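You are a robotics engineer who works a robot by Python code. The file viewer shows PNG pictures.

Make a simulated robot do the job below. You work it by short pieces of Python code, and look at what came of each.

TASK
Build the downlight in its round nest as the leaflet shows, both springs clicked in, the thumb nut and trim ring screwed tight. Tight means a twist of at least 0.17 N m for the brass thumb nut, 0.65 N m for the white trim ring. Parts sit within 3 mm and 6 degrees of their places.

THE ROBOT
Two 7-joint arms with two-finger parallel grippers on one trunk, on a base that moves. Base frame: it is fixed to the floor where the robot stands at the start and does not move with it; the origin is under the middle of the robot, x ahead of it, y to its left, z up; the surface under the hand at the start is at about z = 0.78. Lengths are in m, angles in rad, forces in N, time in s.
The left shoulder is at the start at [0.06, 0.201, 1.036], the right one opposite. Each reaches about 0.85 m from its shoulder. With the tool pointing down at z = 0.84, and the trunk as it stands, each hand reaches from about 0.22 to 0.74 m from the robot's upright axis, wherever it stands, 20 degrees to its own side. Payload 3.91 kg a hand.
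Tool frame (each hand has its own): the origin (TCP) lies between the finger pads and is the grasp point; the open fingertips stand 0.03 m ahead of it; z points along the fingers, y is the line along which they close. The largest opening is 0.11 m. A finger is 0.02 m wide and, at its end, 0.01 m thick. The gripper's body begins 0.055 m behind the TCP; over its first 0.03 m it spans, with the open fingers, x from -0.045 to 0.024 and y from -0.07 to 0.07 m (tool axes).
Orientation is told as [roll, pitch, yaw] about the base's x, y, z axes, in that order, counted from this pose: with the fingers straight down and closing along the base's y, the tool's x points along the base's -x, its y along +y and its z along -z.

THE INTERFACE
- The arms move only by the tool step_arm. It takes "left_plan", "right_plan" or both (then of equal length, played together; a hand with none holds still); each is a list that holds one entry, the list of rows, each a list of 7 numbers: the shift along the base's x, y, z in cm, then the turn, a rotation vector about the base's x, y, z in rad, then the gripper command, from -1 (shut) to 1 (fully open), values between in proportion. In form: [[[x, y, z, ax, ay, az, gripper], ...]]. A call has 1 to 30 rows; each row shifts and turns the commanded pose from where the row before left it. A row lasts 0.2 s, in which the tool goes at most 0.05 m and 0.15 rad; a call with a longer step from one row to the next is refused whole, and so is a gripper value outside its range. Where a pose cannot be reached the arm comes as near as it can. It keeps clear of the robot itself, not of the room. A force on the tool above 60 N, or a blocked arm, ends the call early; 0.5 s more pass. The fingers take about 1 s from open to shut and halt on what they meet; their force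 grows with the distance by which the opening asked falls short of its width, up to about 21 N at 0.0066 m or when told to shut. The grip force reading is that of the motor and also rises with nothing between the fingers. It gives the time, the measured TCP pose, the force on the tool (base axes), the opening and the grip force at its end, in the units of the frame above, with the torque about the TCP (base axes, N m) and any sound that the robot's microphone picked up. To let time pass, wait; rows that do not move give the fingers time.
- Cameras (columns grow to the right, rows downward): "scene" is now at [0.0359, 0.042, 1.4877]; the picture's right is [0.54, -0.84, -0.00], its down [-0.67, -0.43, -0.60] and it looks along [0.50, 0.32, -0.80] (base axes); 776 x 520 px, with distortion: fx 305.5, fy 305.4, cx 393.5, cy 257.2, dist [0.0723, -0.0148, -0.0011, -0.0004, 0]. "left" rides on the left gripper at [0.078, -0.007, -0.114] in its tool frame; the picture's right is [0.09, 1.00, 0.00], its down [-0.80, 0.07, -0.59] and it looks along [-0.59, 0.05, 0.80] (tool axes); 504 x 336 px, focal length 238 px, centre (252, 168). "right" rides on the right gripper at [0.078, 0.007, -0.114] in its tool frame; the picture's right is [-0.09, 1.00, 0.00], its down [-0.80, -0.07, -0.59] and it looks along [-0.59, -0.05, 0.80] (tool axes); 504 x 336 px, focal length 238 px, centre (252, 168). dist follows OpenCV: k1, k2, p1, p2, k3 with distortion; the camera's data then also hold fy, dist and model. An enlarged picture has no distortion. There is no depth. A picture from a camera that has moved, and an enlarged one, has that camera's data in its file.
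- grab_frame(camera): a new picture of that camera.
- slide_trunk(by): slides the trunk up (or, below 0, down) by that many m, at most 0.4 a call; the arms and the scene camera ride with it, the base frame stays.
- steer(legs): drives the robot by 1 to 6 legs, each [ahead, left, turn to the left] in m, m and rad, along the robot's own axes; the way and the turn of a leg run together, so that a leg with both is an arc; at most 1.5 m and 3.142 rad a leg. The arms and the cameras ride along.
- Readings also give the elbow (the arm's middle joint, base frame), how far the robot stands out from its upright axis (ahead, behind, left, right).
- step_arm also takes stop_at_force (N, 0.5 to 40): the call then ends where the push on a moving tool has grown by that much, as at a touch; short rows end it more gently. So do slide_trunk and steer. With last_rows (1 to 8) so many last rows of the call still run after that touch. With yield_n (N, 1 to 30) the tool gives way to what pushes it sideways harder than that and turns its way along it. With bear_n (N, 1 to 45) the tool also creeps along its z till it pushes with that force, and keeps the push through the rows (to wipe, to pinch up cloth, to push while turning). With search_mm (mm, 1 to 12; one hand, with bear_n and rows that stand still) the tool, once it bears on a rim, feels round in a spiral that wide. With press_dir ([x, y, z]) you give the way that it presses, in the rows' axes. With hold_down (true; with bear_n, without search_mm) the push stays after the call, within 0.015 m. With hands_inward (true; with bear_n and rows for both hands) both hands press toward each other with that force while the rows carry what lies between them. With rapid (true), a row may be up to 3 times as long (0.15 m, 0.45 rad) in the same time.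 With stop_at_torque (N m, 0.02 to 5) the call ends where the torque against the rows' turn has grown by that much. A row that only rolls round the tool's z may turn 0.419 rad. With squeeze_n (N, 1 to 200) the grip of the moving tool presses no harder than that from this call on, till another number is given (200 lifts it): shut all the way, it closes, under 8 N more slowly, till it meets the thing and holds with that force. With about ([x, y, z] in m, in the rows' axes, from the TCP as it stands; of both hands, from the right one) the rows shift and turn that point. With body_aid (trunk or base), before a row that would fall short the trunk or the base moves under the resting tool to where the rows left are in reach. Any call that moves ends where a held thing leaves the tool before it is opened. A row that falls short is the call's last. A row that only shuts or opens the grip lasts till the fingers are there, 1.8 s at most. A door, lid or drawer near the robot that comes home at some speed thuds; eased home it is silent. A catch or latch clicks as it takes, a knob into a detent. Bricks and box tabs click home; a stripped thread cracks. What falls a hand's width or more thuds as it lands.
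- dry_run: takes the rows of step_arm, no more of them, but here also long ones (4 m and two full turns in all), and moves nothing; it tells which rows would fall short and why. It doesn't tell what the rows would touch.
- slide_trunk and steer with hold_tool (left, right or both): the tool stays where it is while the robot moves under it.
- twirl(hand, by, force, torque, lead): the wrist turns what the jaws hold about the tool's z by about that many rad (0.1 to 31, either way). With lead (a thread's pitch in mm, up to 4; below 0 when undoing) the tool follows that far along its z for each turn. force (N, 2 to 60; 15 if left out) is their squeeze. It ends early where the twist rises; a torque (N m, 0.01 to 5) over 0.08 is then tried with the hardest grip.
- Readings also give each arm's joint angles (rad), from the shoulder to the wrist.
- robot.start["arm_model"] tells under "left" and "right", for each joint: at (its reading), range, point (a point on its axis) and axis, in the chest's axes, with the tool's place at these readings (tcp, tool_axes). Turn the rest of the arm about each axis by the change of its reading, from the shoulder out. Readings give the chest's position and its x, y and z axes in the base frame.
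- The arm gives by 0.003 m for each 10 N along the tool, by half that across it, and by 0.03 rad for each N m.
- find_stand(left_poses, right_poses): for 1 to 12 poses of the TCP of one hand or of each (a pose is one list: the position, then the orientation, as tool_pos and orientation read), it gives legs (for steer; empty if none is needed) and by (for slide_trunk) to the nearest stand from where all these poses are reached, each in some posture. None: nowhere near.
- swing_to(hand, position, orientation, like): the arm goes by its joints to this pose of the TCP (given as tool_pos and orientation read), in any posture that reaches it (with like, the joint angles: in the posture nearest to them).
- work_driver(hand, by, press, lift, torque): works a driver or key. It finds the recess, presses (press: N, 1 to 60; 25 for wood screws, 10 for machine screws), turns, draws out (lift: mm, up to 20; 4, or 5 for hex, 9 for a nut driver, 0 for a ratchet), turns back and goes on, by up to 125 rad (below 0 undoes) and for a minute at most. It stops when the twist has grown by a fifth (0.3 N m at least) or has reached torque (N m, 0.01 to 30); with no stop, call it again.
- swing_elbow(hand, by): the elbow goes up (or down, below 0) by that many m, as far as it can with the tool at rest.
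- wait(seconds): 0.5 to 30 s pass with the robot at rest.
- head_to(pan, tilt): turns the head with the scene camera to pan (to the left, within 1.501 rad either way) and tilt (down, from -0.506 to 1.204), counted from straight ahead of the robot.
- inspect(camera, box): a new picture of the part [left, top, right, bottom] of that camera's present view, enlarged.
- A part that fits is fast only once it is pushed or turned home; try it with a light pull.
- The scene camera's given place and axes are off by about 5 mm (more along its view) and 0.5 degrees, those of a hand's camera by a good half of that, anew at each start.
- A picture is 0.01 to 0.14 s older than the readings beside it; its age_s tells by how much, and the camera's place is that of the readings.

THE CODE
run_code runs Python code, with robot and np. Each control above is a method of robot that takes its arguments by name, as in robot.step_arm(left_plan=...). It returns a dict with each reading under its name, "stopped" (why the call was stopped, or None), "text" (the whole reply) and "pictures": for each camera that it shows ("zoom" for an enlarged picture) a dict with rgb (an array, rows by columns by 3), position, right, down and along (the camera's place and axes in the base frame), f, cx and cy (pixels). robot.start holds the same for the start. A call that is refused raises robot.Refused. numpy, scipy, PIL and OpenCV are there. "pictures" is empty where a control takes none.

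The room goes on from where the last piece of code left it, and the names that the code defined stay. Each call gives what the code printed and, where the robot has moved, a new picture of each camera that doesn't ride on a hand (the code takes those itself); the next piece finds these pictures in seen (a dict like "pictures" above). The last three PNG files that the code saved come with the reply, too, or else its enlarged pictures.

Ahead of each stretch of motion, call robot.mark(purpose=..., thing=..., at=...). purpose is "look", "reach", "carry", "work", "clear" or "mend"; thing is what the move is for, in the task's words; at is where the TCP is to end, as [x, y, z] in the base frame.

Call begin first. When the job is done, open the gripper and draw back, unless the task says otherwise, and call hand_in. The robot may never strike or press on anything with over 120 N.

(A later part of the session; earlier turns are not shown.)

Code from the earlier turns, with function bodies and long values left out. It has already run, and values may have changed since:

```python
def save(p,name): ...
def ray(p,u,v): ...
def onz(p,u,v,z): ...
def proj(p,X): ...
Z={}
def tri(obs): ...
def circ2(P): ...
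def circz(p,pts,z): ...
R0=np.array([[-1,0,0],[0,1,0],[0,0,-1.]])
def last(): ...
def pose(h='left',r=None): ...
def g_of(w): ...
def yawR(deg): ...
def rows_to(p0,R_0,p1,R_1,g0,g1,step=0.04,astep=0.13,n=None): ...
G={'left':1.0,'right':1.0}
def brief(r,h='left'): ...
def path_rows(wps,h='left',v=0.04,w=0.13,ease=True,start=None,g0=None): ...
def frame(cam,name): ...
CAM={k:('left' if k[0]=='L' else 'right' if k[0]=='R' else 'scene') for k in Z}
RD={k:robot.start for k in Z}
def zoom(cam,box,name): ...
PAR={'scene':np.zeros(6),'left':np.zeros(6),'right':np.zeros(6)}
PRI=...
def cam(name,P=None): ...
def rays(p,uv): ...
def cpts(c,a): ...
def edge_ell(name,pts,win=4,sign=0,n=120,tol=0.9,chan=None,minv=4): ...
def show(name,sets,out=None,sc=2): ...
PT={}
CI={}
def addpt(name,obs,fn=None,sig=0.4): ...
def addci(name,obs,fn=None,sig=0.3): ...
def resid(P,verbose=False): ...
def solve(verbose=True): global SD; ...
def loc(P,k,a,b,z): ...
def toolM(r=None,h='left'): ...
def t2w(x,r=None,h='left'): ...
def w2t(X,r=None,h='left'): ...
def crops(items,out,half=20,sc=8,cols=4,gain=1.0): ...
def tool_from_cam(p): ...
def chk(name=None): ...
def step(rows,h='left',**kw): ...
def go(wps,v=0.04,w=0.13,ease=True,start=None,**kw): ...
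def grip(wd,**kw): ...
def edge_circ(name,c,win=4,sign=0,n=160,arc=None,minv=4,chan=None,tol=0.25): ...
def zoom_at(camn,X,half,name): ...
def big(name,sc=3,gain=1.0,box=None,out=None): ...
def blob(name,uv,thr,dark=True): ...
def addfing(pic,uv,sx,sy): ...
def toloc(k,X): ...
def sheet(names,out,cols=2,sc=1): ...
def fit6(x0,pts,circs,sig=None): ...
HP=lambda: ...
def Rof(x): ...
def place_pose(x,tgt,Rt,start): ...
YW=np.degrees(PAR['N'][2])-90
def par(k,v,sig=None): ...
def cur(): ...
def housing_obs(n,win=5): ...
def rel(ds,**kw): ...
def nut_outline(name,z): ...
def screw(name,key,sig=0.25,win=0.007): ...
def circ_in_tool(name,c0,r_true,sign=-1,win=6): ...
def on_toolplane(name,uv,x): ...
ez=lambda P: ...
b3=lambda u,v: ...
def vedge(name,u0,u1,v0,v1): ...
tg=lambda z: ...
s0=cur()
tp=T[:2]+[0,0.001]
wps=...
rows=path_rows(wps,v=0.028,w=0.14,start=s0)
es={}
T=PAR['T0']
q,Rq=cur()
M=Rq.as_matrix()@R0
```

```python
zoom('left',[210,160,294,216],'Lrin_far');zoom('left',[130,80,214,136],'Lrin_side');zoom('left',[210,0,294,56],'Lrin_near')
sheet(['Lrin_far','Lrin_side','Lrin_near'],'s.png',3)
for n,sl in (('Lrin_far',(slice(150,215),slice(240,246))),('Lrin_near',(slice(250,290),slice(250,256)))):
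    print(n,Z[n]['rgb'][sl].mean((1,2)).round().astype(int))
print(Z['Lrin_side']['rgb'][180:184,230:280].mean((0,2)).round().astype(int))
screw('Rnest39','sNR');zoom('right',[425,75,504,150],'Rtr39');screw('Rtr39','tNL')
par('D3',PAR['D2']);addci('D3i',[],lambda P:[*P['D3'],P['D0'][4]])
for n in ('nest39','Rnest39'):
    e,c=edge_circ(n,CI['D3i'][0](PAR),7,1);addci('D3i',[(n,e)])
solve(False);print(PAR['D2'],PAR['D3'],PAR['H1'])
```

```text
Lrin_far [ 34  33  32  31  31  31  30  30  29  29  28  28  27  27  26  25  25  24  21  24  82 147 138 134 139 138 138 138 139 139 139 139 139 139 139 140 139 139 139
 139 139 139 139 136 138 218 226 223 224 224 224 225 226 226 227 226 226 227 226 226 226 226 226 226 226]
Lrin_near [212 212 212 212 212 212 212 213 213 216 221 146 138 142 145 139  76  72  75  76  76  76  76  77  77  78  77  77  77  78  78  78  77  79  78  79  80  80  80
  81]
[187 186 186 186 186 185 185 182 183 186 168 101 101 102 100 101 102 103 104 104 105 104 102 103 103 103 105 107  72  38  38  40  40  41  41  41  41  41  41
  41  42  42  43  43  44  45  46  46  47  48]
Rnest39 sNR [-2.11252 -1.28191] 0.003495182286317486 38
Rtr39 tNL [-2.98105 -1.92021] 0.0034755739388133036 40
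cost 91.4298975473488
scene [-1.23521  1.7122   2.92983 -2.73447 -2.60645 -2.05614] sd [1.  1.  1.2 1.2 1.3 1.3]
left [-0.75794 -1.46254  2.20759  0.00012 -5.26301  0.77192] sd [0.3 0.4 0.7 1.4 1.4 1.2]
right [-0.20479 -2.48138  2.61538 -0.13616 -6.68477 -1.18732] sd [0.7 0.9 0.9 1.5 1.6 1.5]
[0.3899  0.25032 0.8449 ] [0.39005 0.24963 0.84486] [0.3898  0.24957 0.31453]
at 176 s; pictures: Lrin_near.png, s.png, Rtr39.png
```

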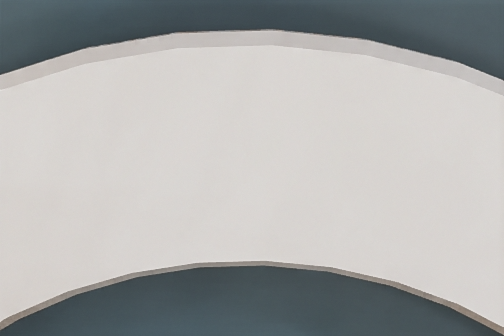

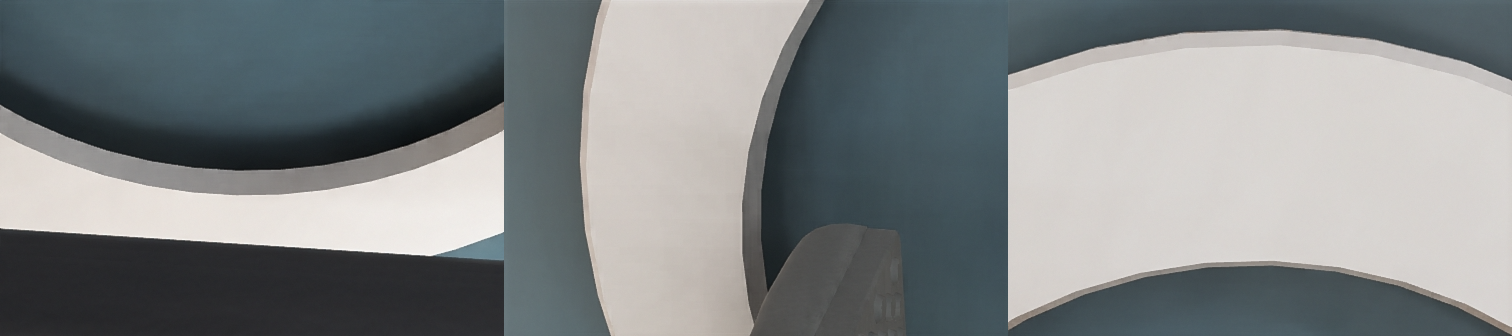

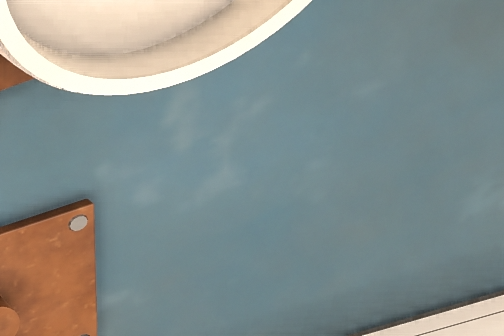

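```python
T=PAR['T0']
prs=[('Lrin_far',(242.5,194.5),(242.5,170.0)),('Lrin_near',(252.5,260.5),(252.5,265.5)),('Lrin_side',(240.3,181.5),(258,181.5))]
for dz in (0.003,0.0035,0.004,0.0045):
    print(dz,[(round(1000*np.linalg.norm(onz(cam(n),a[0]+.5,a[1]+.5,T[2])[:2]-T[:2]),2),round(1000*np.linalg.norm(onz(cam(n),b[0]+.5,b[1]+.5,T[2]-dz)[:2]-T[:2]),2)) for n,a,b in prs])
q,Rq=cur();M=Rq.as_matrix()@R0;print((T[:3]-q)@M, circ_in_tool('Lring39',T,T[4],sign=1,win=3)[0],PAR['fing'],SD['fing'])
```

```text
0.003 [(np.float64(55.17), np.float64(53.32)), (np.float64(55.36), np.float64(54.48)), (np.float64(55.23), np.float64(54.04))]
0.0035 [(np.float64(55.17), np.float64(53.76)), (np.float64(55.36), np.float64(54.4)), (np.float64(55.23), np.float64(54.15))]
0.004 [(np.float64(55.17), np.float64(54.19)), (np.float64(55.36), np.float64(54.33)), (np.float64(55.23), np.float64(54.27))]
0.0045 [(np.float64(55.17), np.float64(54.63)), (np.float64(55.36), np.float64(54.25)), (np.float64(55.23), np.float64(54.38))]
[-0.0003  -0.00216  0.0352 ] [-0.00025 -0.00216  0.03514] [0.00987 0.00056 0.02983] [0.00014 0.0002  0.0005 ]
at 176 s; pictures: none, as the robot has not moved
```

```python
q,Rq=cur();M=Rq.as_matrix()@R0
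r=go([(q+M@[-0.0003,-0.0020,0.0085],yawR(40),0.082)],v=0.005,start=(q,Rq))
chk('L40');zoom('left',[110,10,400,210],'Lring40');a=circ_in_tool('Lring40',T,T[4],sign=1,win=6);print(a[0],len(a[2]))
if 0.0262<a[0][2]<0.0274 and np.abs(a[0][:2]).max()<0.002:
    r=grip(0.097)
    zoom('left',[110,10,400,210],'Lring41');a=circ_in_tool('Lring41',T,T[4],sign=1,win=6);print(a[0],len(a[2]))
```

```text
t 176.5 pos [0.3444, 0.4496, 0.8192] ori [ 0.1 -0.1 40.2] F [0.1, -0.3, 0.2] M [0.02, 0.03, 0.03] w 0.0819 gf 0.0 stopped: None
   > left joints allow a turn about the tool's z of: [3.665, -4.014]
cam-tool [0.34462 0.44999 0.81794] [ 0.11 -0.02 40.3 ] | read-cam [-0.2 -0.4  1.3] [ 0.01 -0.1  -0.13] | cmd-cam [-0.3 -0.8 -0.4] [-0.11  0.02 -0.3 ]
[0.00037 0.00035 0.0273 ] 131
t 181.7 pos [0.3444, 0.4498, 0.8191] ori [ 0.  -0.1 39.8] F [0.7, -0.3, 0.6] M [-0.01, 0.02, 0.0] w 0.0901 gf 0.0 stopped: None
   > left joints allow a turn about the tool's z of: [3.665, -4.014]
[ 0.00049 -0.00002  0.02691] 133
at 183 s; pictures: scene, L40.png, Lring40.png, Lring41.png
```

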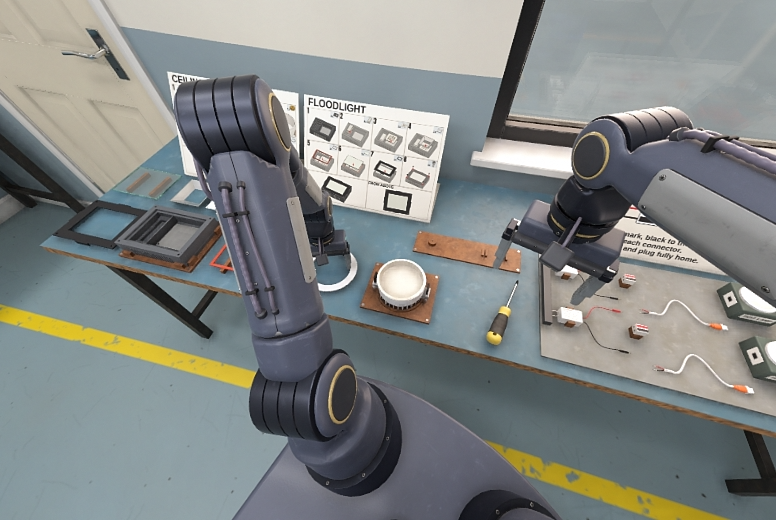

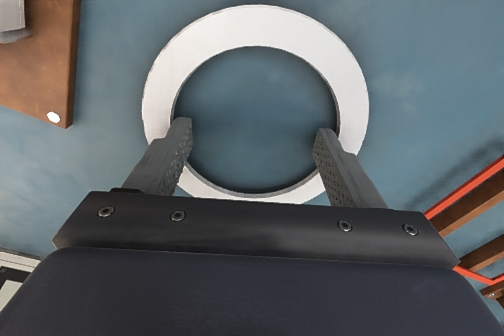

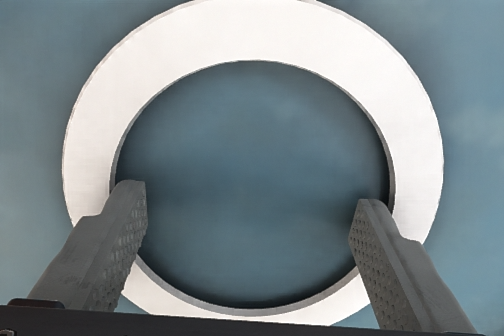

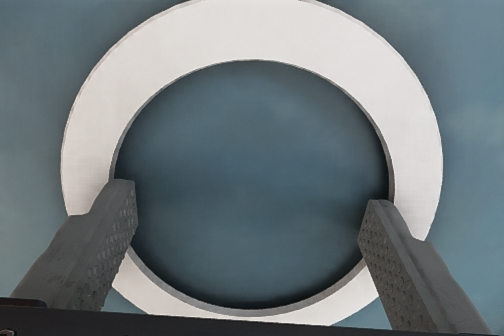

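```python
Hc=np.array([0.3900,0.2491])
robot.mark(purpose='carry',thing='white trim ring',at=[*map(float,Hc),0.879])
g=G['left']
r=step([[0,0,0.4,0,0,0,g],[0,0,0.7,0,0,0,g],[0,0,0.4,0,0,0,g]])
zoom('left',[110,10,400,210],'Lring42');q,Rq=cur();b=circ_in_tool('Lring42',q+Rq.as_matrix()@R0@a[0],T[4],sign=1,win=6);print(b[0],len(b[2]))
if np.linalg.norm(b[0]-a[0])<0.0007 and len(b[2])>100:
    wps=[((q[0]+0.002,q[1]-0.01,0.87),yawR(55),None),((q[0]+0.012,q[1]-0.05,0.899),yawR(80),None),((Hc[0]-0.002,Hc[1]+0.01,0.90),yawR(146),None),((*Hc,0.895),yawR(150),None),((*Hc,0.888),None,None)]
    r=go(wps,v=0.018,w=0.12,start=(q,Rq))
    chk('L43');zoom('left',[110,10,400,210],'Lring43');zoom('scene',[358,248,448,322],'nest43');zoom('right',[335,0,504,112],'Rnest43');zoom('left',[0,0,504,230],'Lw43')
    q,Rq=cur();b=circ_in_tool('Lring43',q+Rq.as_matrix()@R0@a[0],T[4],sign=1,win=4);print(b[:2],len(b[2]))
```

```text
t 184.8 pos [0.3436, 0.4484, 0.8334] ori [ 0.  -0.1 39.8] F [0.7, 0.0, -0.4] M [0.01, 0.01, 0.0] w 0.0901 gf 0.0 stopped: None
   > left joints allow a turn about the tool's z of: [3.665, -3.84]
[ 0.00047 -0.00004  0.0269 ] 129
t 190.9 pos [0.3914, 0.2498, 0.8892] ori [  0.1  -0.2 150.5] F [0.5, -0.4, 0.0] M [0.0, 0.01, 0.01] w 0.0901 gf 0.0 stopped: None
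   > left joints allow a turn about the tool's z of: [6.283, -1.222]
cam-tool [0.38927 0.2496  0.88818] [ -0.11   0.   150.41] | read-cam [2.1 0.2 1. ] [ 0.16 -0.23  0.05] | cmd-cam [ 0.7 -0.5 -0.2] [ 0.11 -0.   -0.41]
(array([ 0.00054, -0.00007,  0.02707]), array([0.38981, 0.24946, 0.86122])) 111
at 195 s; pictures: scene, nest43.png, Rnest43.png, Lw43.png
```

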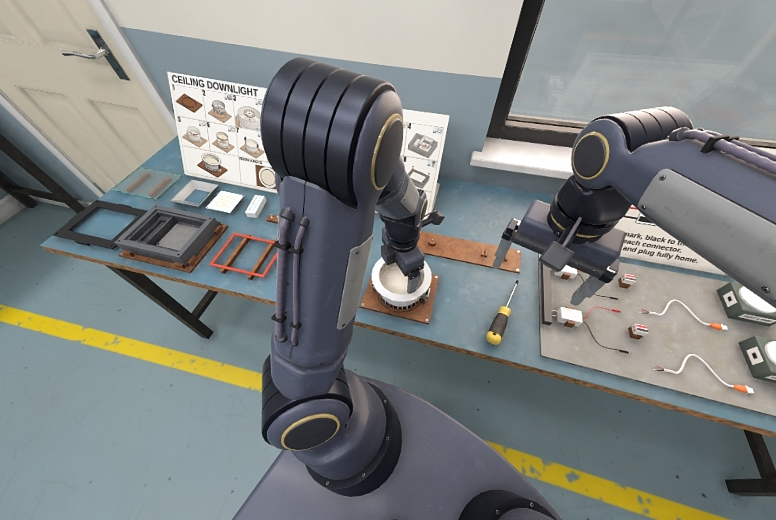

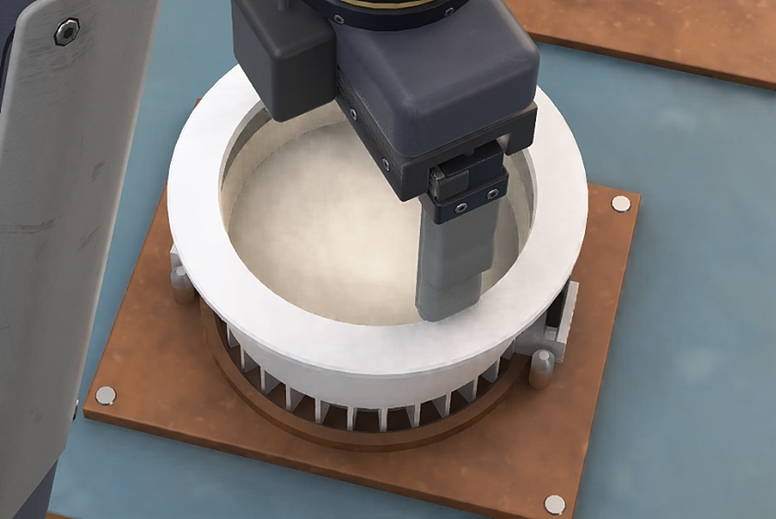

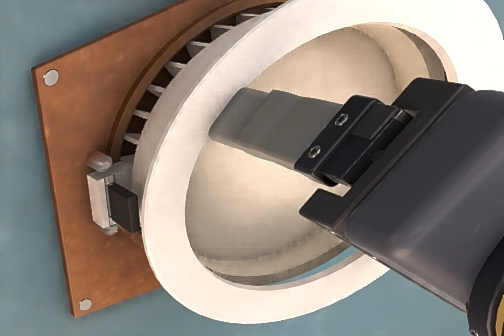

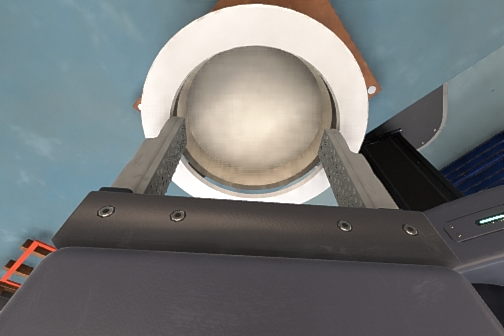

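```python
for n,ks in (('nest43',('sNL','sNR','sFR')),('Rnest43',('sNR','sFR')),('Lring43',('sNR',))):
    for k in ks: screw(n,k)
par('T43',b[1]+[0.001,0,0]);addci('T43',[],lambda P:[*P['T43'],P['T0'][4]])
es={}
for n in ('Lring43','nest43','Rnest43'):
    e,c=edge_circ(n,[*b[1],T[4]] if n[0]=='L' else CI['T43'][0](PAR),4 if n[0]=='L' else 6,1,minv=8);print(n,len(e),c);addci('T43',[(n,e)],sig=0.2);es[n]=e
solve(False);q,Rq=cur();print(PAR['T43'],PAR['D3'],q,Rq.as_euler('xyz',degrees=True))
x=fit6([*PAR['T43'],0,0,0],[],[(n,es[n],0,PAR['T0'][4]) for n in es])
aa=np.linspace(0,6.28,120)
show('Lring43',[es['Lring43'],proj(cam('Lring43'),cpts([*PAR['D3'],PAR['D0'][4]],aa))-.5,proj(cam('Lring43'),cpts([*PAR['D3'],PAR['D0'][3]],aa))-.5],sc=3);show('nest43',[es['nest43']],sc=1)
```

```text
nest43 sNL [-0.00483  0.04271] 0.003456732109485864 38
nest43 sNR [0.00145 0.0202 ] 0.0034441984148904765 38
nest43 sFR [-0.02659 -0.03658] 0.0034514326613718518 40
Rnest43 sNR [-1.04574 -1.59964] 0.0034574927792233516 38
Rnest43 sFR [-1.53805 -1.87626] 0.003444671451349208 38
Lring43 sNR [-0.76422  0.62923] 0.0034811942390673197 38
Lring43 111 [0.38981 0.24946 0.86122 0.05516]
nest43 88 [0.39117 0.24914 0.86122 0.05528]
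Rnest43 102 [0.39003 0.24732 0.86122 0.05507]
cost 96.12422748260298
scene [-1.4178   1.6399   2.80789 -2.69841 -2.60095 -2.18279] sd [1.  1.  1.1 1.1 1.2 1.3]
left [-0.77751 -1.46874  1.8626  -0.24907 -5.1687   0.74846] sd [0.3 0.4 0.7 1.3 1.4 1.2]
right [ 0.08283 -2.52345  2.18968 -0.76383 -6.64851 -1.38697] sd [0.7 0.8 0.9 1.4 1.5 1.5]
[0.39075 0.24908 0.86189] [0.38987 0.24973 0.84516] [0.39003 0.24933 0.88864] [ -0.09101   0.01103 150.37301]
Lring43 111 -0.02 0.08
nest43 88 0.01 0.06
Rnest43 102 -0.01 0.08
pose [0.39075 0.24908 0.8619 ] [ 0.06 -0.03  0.  ]
at 197 s; pictures: Lring43_o.png, nest43_o.png
```

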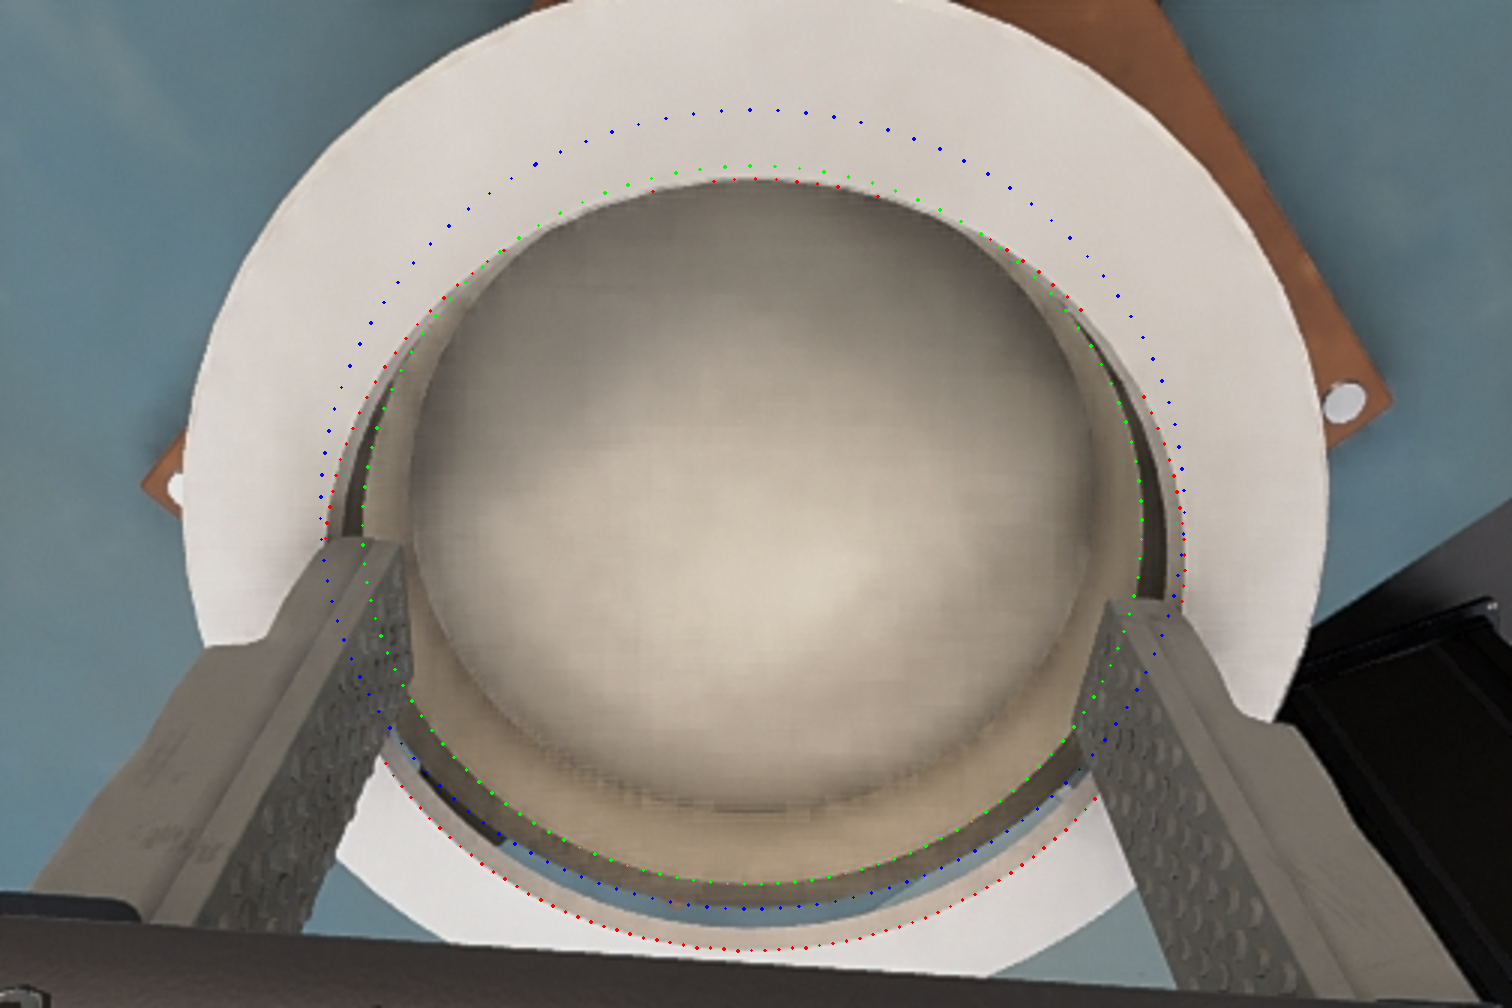

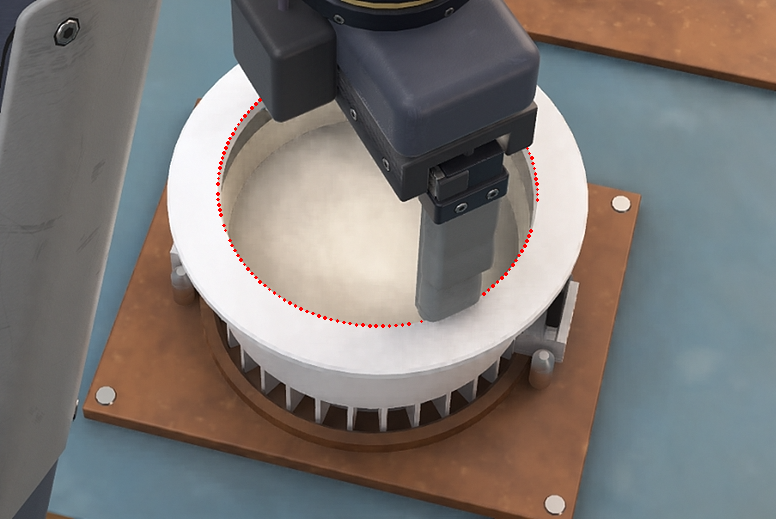

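```python
r=rel([((-0.8,0.3,-2),),((-0.8,0.3,-13),)],v=0.0015,stop_at_force=3)
def ring_state(tag,z0,show_=False,ztool=None):
    L,S,R_='Lring'+tag,'nest'+tag,'Rnest'+tag
    zoom('left',[110,10,400,210],L);zoom('scene',[358,248,448,322],S);zoom('right',[335,0,504,112],R_)
    # pin the standing cameras to the nest's screws
    for n,ks in ((S,('sNL','sNR','sFR')),(R_,('sNR','sFR'))):
        k='shot_%s_%.2f'%(CAM[n],RD[n]['t'])
        if k in PAR: continue
        ds=[]
        for key in ks:
            try:
                p=cam(n);X=np.array(PT[key][0](PAR));e,c=edge_circ(n,[*X,0.0035],max(3,0.003*p['f']/np.linalg.norm(X-p['position'])),-1,n=40,chan=[-0.5,0,1.5],tol=0.5)
                if len(e)>28 and abs(c[3]-0.00346)<0.0002: ds.append(X[:2]-c[:2])
            except Exception: pass
        par(k,np.zeros(6),1)
        if ds: PAR[k][:2]=np.mean(ds,0)
    q,Rq=cur();T=PAR['T0'];es={}
    b=circ_in_tool(L,q+Rq.as_matrix()@R0@np.array([0.0005,0,ztool or 0.027]),T[4],sign=1,win=3);print('ring in tool',b[0],len(b[2]))
    for n in (S,R_):
        es[n],c=edge_circ(n,[0.39,0.2494,z0,T[4]],5,1,minv=8);print(n,len(es[n]),c)
    x=fit6([0.39,0.2494,z0,0,0,0],[],[(n,es[n],0,T[4]) for n in es])
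    show(L,[b[2]],sc=2);show(S,[es[S]],sc=1);show(R_,[es[R_]],sc=2)
    return x,b
q,_=chk();x,b=ring_state('44',q[2]-0.027)
```

```text
t 201.9 pos [0.3899, 0.2501, 0.8799] ori [  0.1  -0.1 150.4] F [-0.4, -0.2, -1.0] M [-0.02, 0.0, -0.02] w 0.0902 gf 0.1 stopped: stopped in row 8 (left hand): the force on the tool changed by as much as was asked; the commanded pose now lies on the row's line, as far along as the tool got
   > left joints allow a turn about the tool's z of: [6.283, -1.222]
   > stopped in row 8 (left hand): the force on the tool changed by as much as was asked; the commanded pose now lies on the row's line, as far along as the tool got
cam-tool [0.3895  0.24947 0.88066] [  0.09   0.04 150.29] | read-cam [ 0.4  0.6 -0.8] [-0.04 -0.15  0.11] | cmd-cam [-0.3  0.2 -5. ] [-0.18 -0.02  0.09]
ring in tool [ 0.00071 -0.00003  0.02707] 120
nest44 94 [0.3901  0.24951 0.85366 0.05522]
Rnest44 114 [0.39035 0.24932 0.85366 0.055  ]
nest44 94 0.09 0.07
Rnest44 114 -0.07 0.09
pose [0.3905  0.24979 0.85292] [-0.05 -0.06  0.  ]
at 206 s; pictures: scene, Lring44_o.png, nest44_o.png, Rnest44_o.png
```

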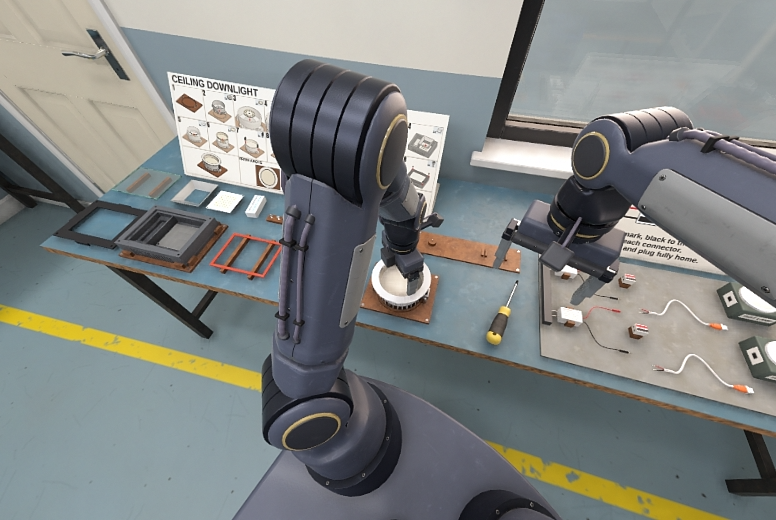

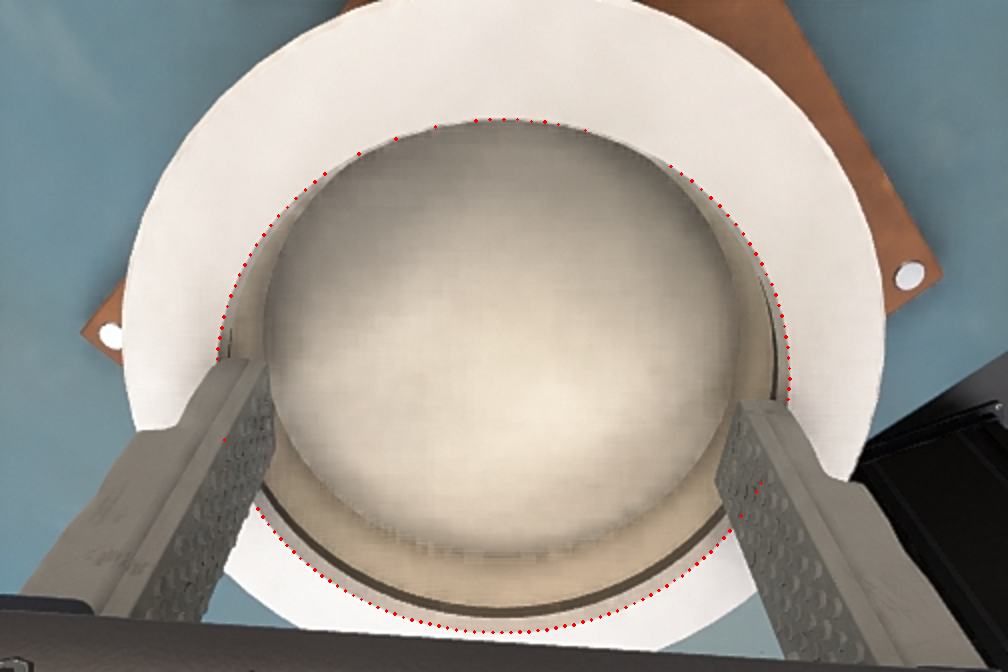

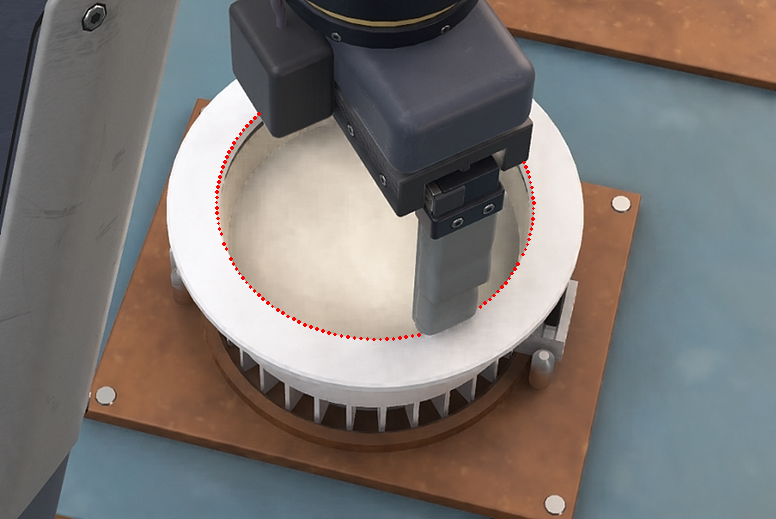

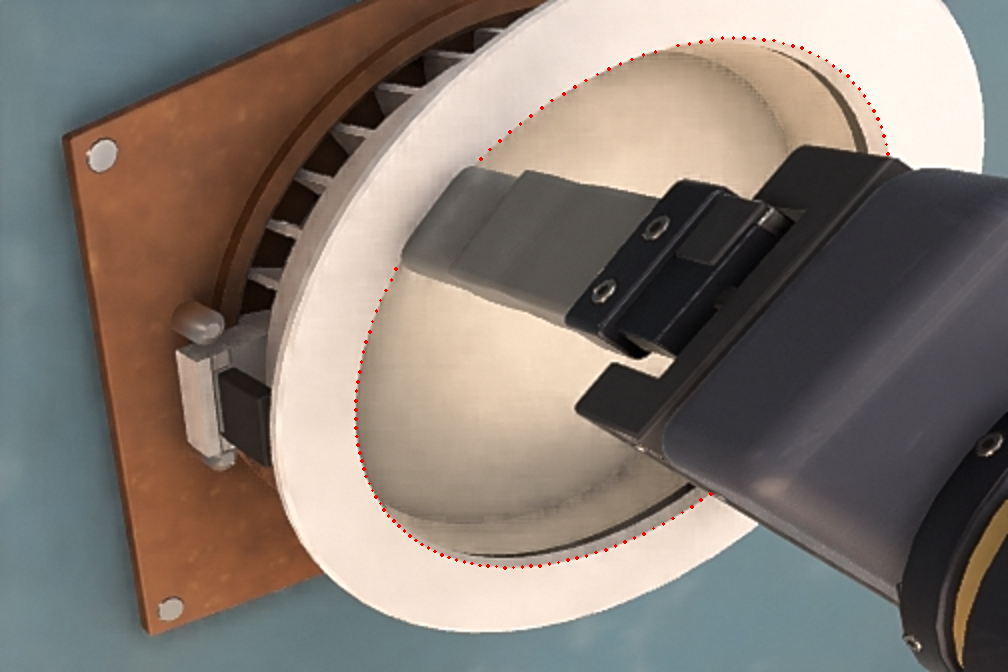

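```python
robot.mark(purpose='work',thing='white trim ring',at=[*map(float,Hc),0.876])
g=G['left']
rows=[[0,0,0,0,0,-a_,g] for a_ in [0.1,0.2]+[0.3]*11+[0.15]]
r=step(rows,bear_n=4,stop_at_torque=0.35)
q,_=chk();x,b=ring_state('45',0.852)
```

```text
t 209.7 pos [0.3898, 0.2496, 0.878] ori [ -0.1  -0.5 -64.9] F [0.5, -2.7, 4.5] M [0.0, 0.0, 0.1] w 0.0903 gf 0.1 stopped: None
   > left joints allow a turn about the tool's z of: [2.618, -5.061]
cam-tool [0.38947 0.25082 0.88029] [  0.07  -0.42 -64.85] | read-cam [ 0.3 -1.2 -2.3] [-0.18 -0.04 -0.07] | cmd-cam [-0.2 -1.2 -4.6] [-0.16  0.43  0.36]
ring in tool [ 0.0007  -0.00003  0.02711] 121
nest45 112 [0.38944 0.25005 0.852   0.0552 ]
Rnest45 79 [0.38973 0.24985 0.852   0.05499]
nest45 112 0.08 0.06
Rnest45 79 -0.05 0.09
pose [0.3898  0.25028 0.85143] [-0.06 -0.07 -0.  ]
at 214 s; pictures: scene, Lring45_o.png, nest45_o.png, Rnest45_o.png
```

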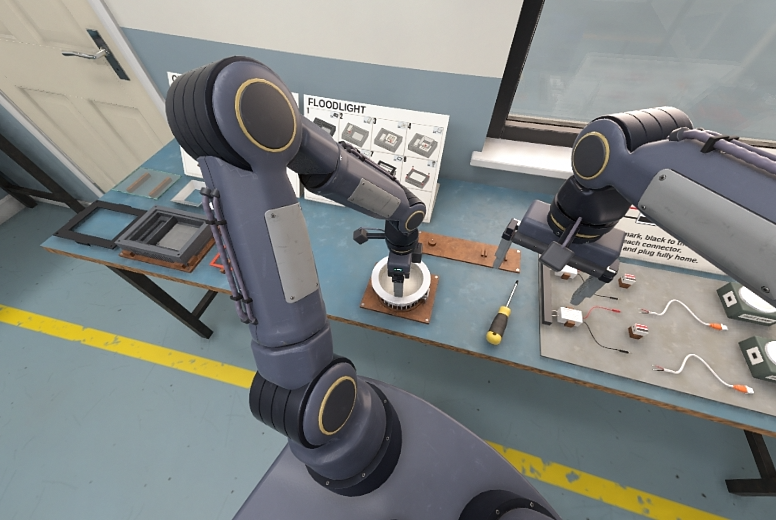

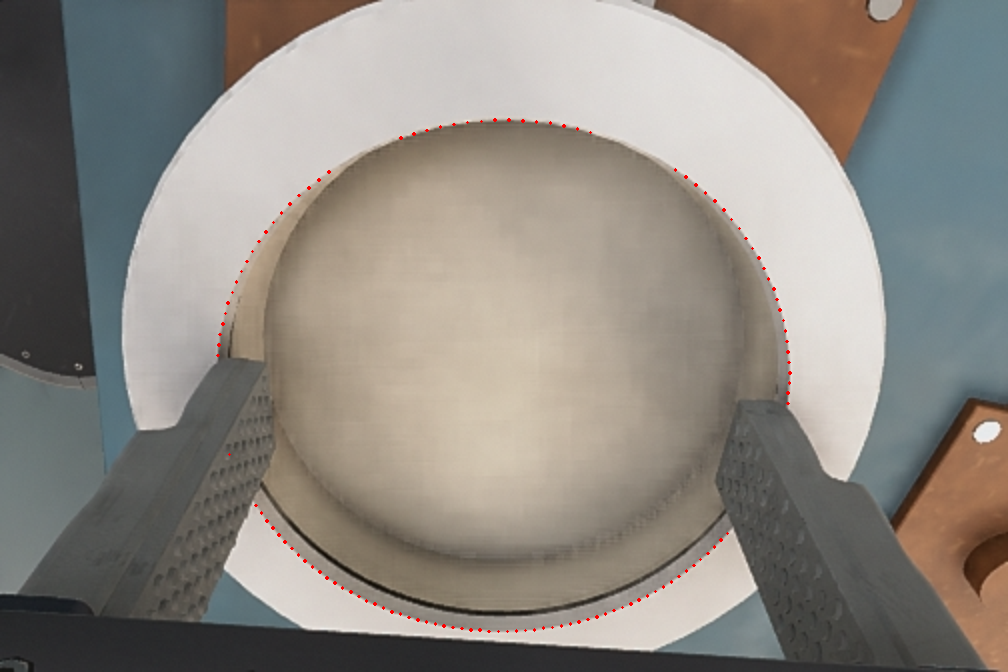

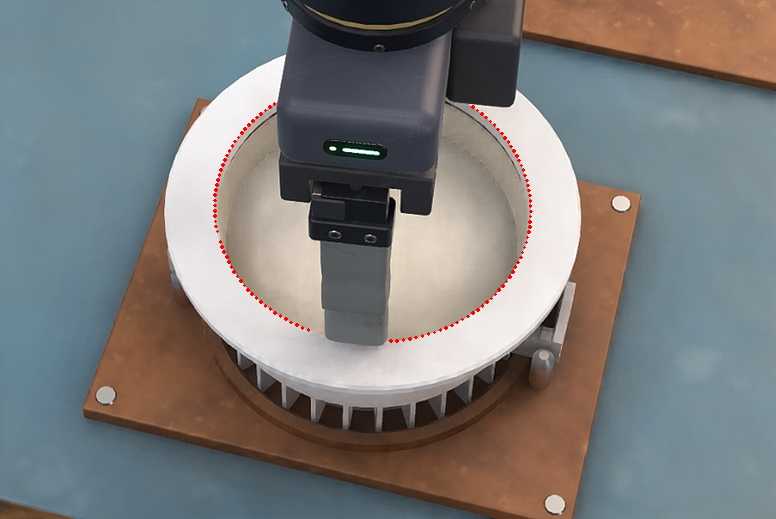

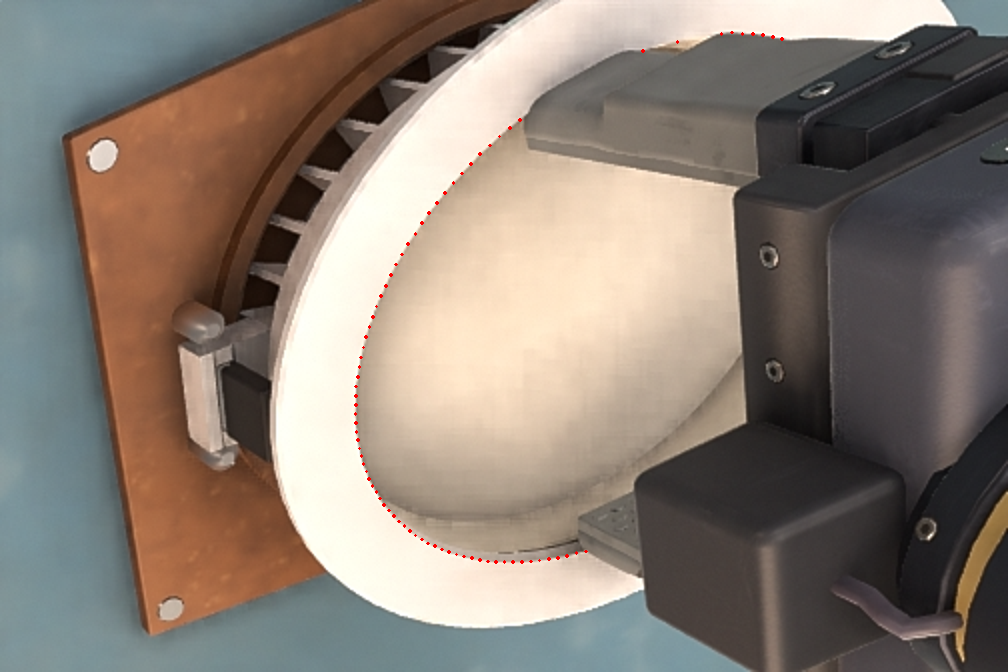

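```python
rows=[[0,0,0,0,0,-a_,g] for a_ in [0.15]+[0.28]*7+[0.15]]
r=step(rows,bear_n=4,stop_at_torque=0.3)
q,_=chk();x,b=ring_state('46',0.851)
```

```text
t 217.8 pos [0.3896, 0.25, 0.8792] ori [  0.1  -0.5 165.7] F [-0.7, 0.0, 3.5] M [-0.04, -0.01, 0.1] w 0.0903 gf 0.2 stopped: None
   > left joints allow a turn about the tool's z of: [0.349, -6.283]
cam-tool [0.38985 0.24926 0.87732] [  0.09  -0.37 165.73] | read-cam [-0.2  0.7  1.9] [-0.03 -0.08 -0.03] | cmd-cam [-0.6  0.4 -1.7] [-0.18  0.39  0.3 ]
ring in tool [ 0.00069 -0.00003  0.0273 ] 129
nest46 80 [0.38948 0.24997 0.851   0.0552 ]
Rnest46 115 [0.3898  0.24968 0.851   0.05497]
nest46 80 0.07 0.08
Rnest46 115 -0.06 0.09
pose [0.39004 0.25039 0.84988] [ 0.03 -0.03 -0.  ]
at 222 s; pictures: scene, Lring46_o.png, nest46_o.png, Rnest46_o.png
```

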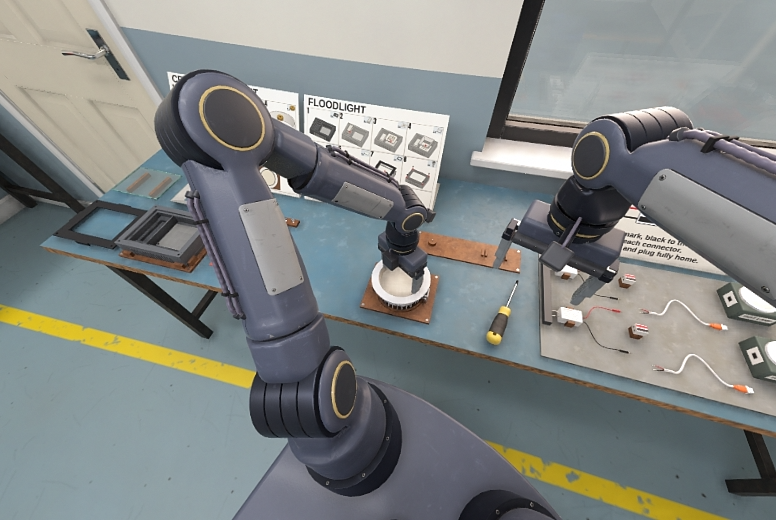

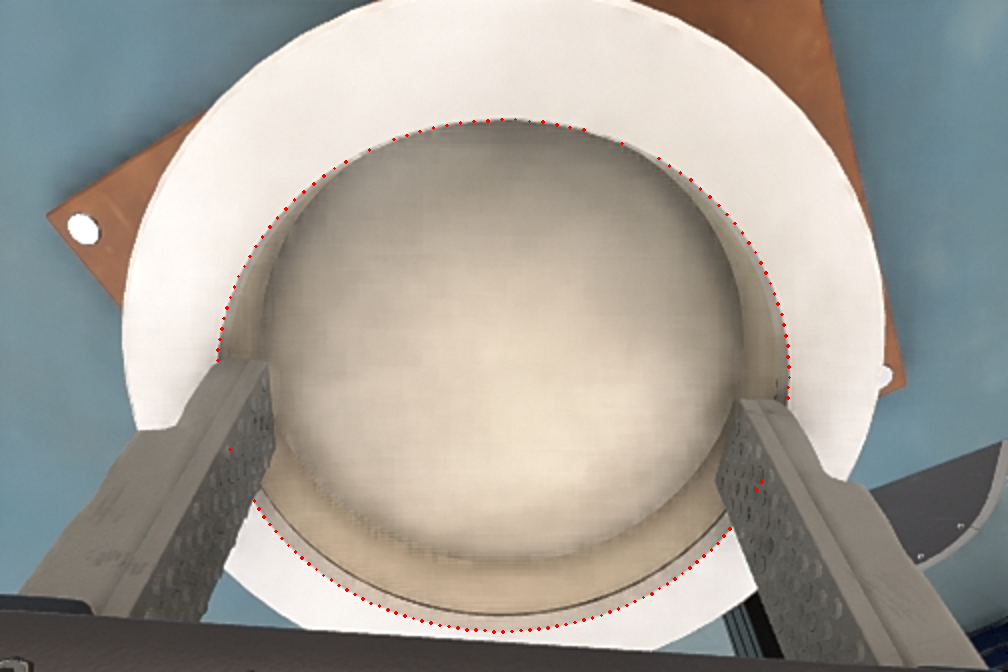

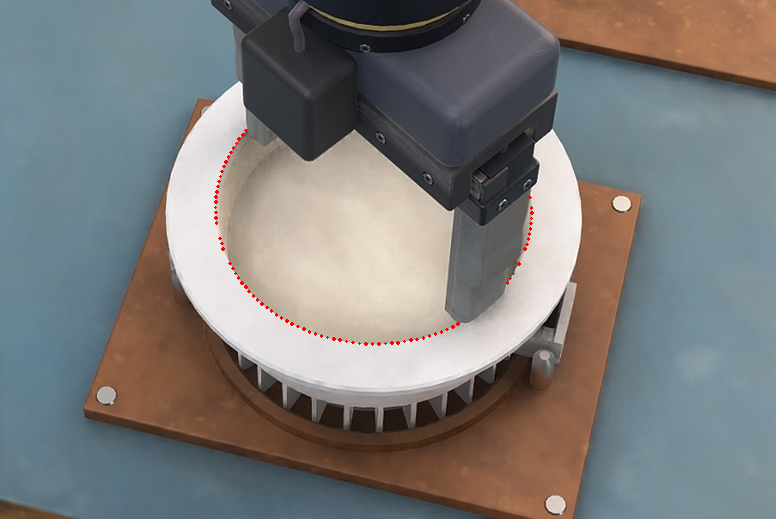

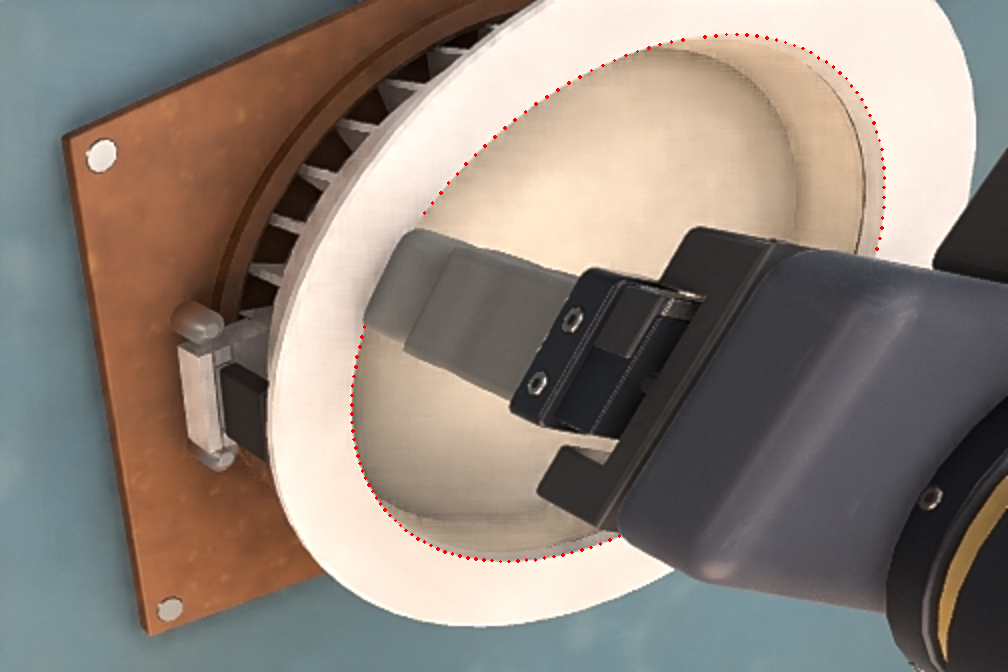

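```python
g0=g_of(0.078)
rows=[[0,0,0,0,0,0,g0],[0,0,0.06,0,0,0.1,g0]]+[[0,0,0,0,0,a_,g0] for a_ in [0.25]+[0.385]*11+[0.2]]
r=step(rows)
q,_=chk();x,b=ring_state('47',0.8505)
```

```text
t 227.4 pos [0.3904, 0.2483, 0.8773] ori [ 0.1  0.  80.1] F [-0.3, -1.0, 0.1] M [0.0, -0.02, -0.01] w 0.0773 gf 0.0 stopped: None
   > left joints allow a turn about the tool's z of: [5.061, -2.443]
cam-tool [0.38914 0.25072 0.87909] [ 0.18  0.1  80.31] | read-cam [ 1.3 -2.4 -1.8] [-0.07 -0.1  -0.21] | cmd-cam [ 0.1 -1.1 -2.8] [-0.27 -0.09 -0.12]
ring in tool [0.00004 0.00015 0.02677] 123
nest47 107 [0.38977 0.25011 0.8505  0.05525]
Rnest47 93 [0.38995 0.25004 0.8505  0.05505]
nest47 107 0.08 0.07
Rnest47 93 -0.08 0.08
pose [0.39001 0.25028 0.85014] [-0.08 -0.22  0.  ]
at 227 s; pictures: scene, Lring47_o.png, nest47_o.png, Rnest47_o.png
```

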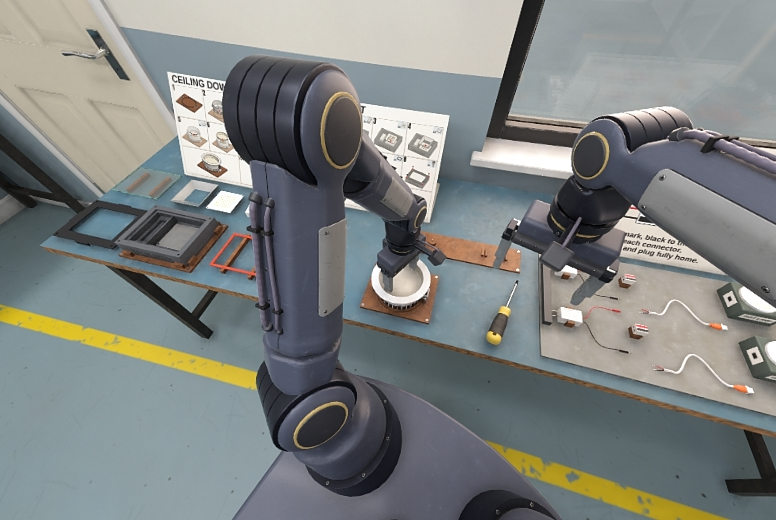

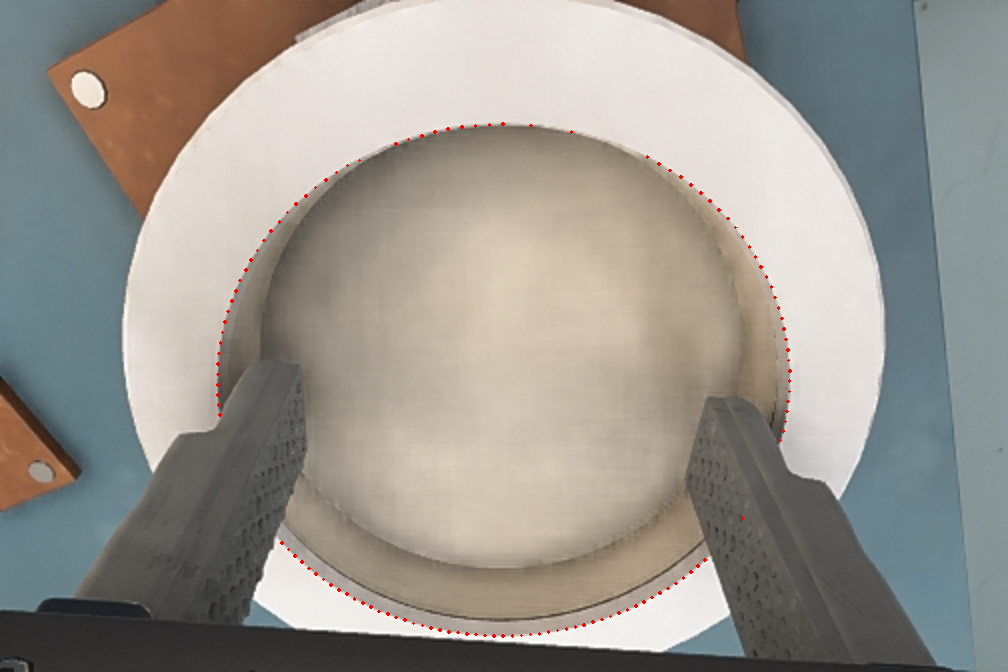

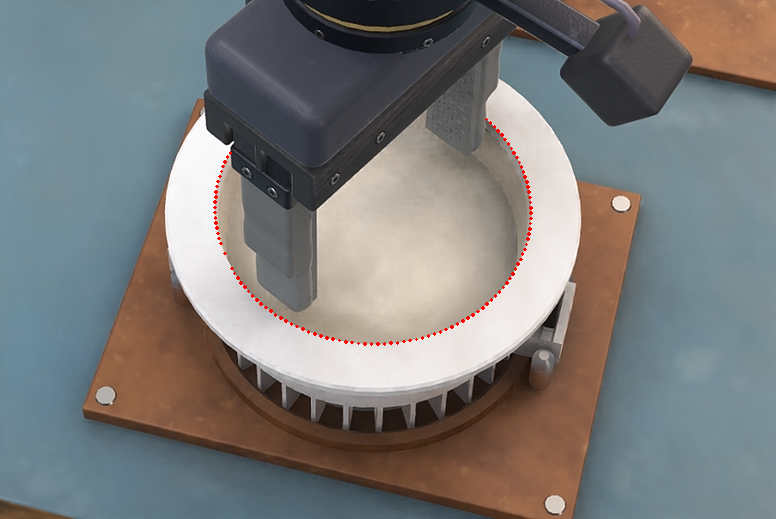

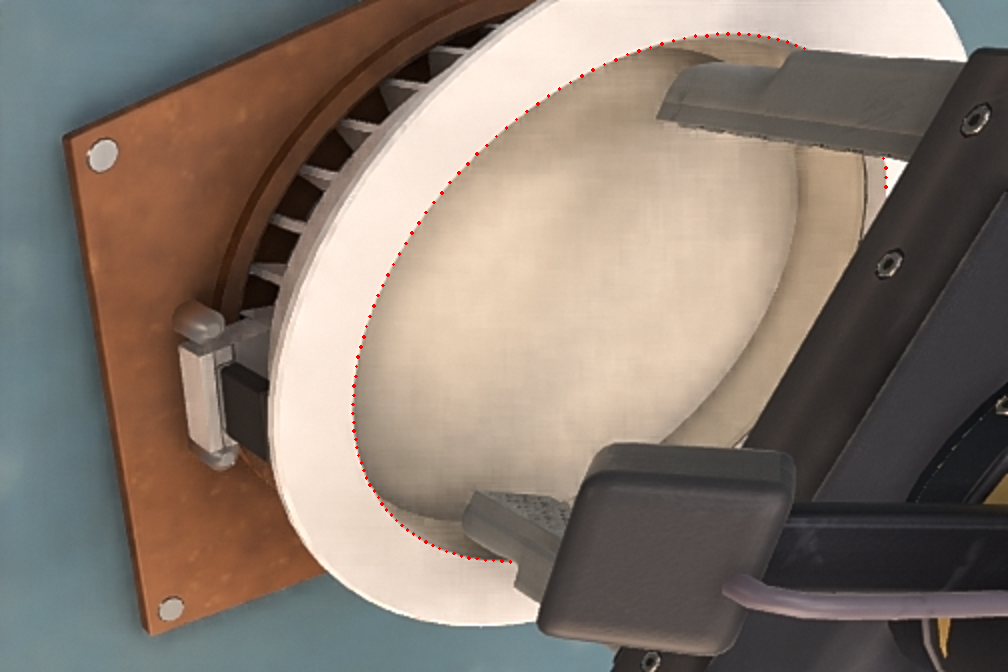

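```python
r=grip(0.097);g=G['left']
rows=[[0,0,0,0,0,-a_,g] for a_ in [0.1]+[0.2]*7+[0.15]+[0.1]*21]
r=step(rows,bear_n=4,stop_at_torque=0.35)
q,_=chk();x,b=ring_state('48',0.8495)
```

```text
t 232.6 pos [0.3904, 0.2482, 0.8774] ori [ 0.2  0.1 80.3] F [0.1, -0.3, 0.0] M [0.02, -0.01, 0.03] w 0.0898 gf 0.0 stopped: None
   > left joints allow a turn about the tool's z of: [5.061, -2.443]
t 239.3 pos [0.3894, 0.2493, 0.8765] ori [   0.1   -0.1 -120.8] F [-0.6, -0.2, 0.5] M [0.03, -0.02, -0.26] w 0.0897 gf 0.1 stopped: stopped in row 29 (left hand): the torque grew by the amount asked; the commanded pose is now the measured one
   > left joints allow a turn about the tool's z of: [1.571, -5.934]
   > stopped in row 29 (left hand): the torque grew by the amount asked; the commanded pose is now the measured one
cam-tool [0.39016 0.24964 0.87647] [   0.18    0.04 -120.78] | read-cam [-0.8 -0.3  0. ] [-0.13 -0.1   0.  ] | cmd-cam [-0.9 -0.  -0.2] [ -0.27  -0.03 -13.89]
ring in tool [ 0.00005 -0.00006  0.02702] 125
nest48 69 [0.38947 0.24987 0.8495  0.05524]
Rnest48 89 [0.38979 0.24945 0.8495  0.05491]
nest48 69 0.08 0.05
Rnest48 89 -0.09 0.1
pose [0.38999 0.25008 0.84847] [-0.21 -0.01  0.  ]
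at 243 s; pictures: scene, Lring48_o.png, nest48_o.png, Rnest48_o.png
```

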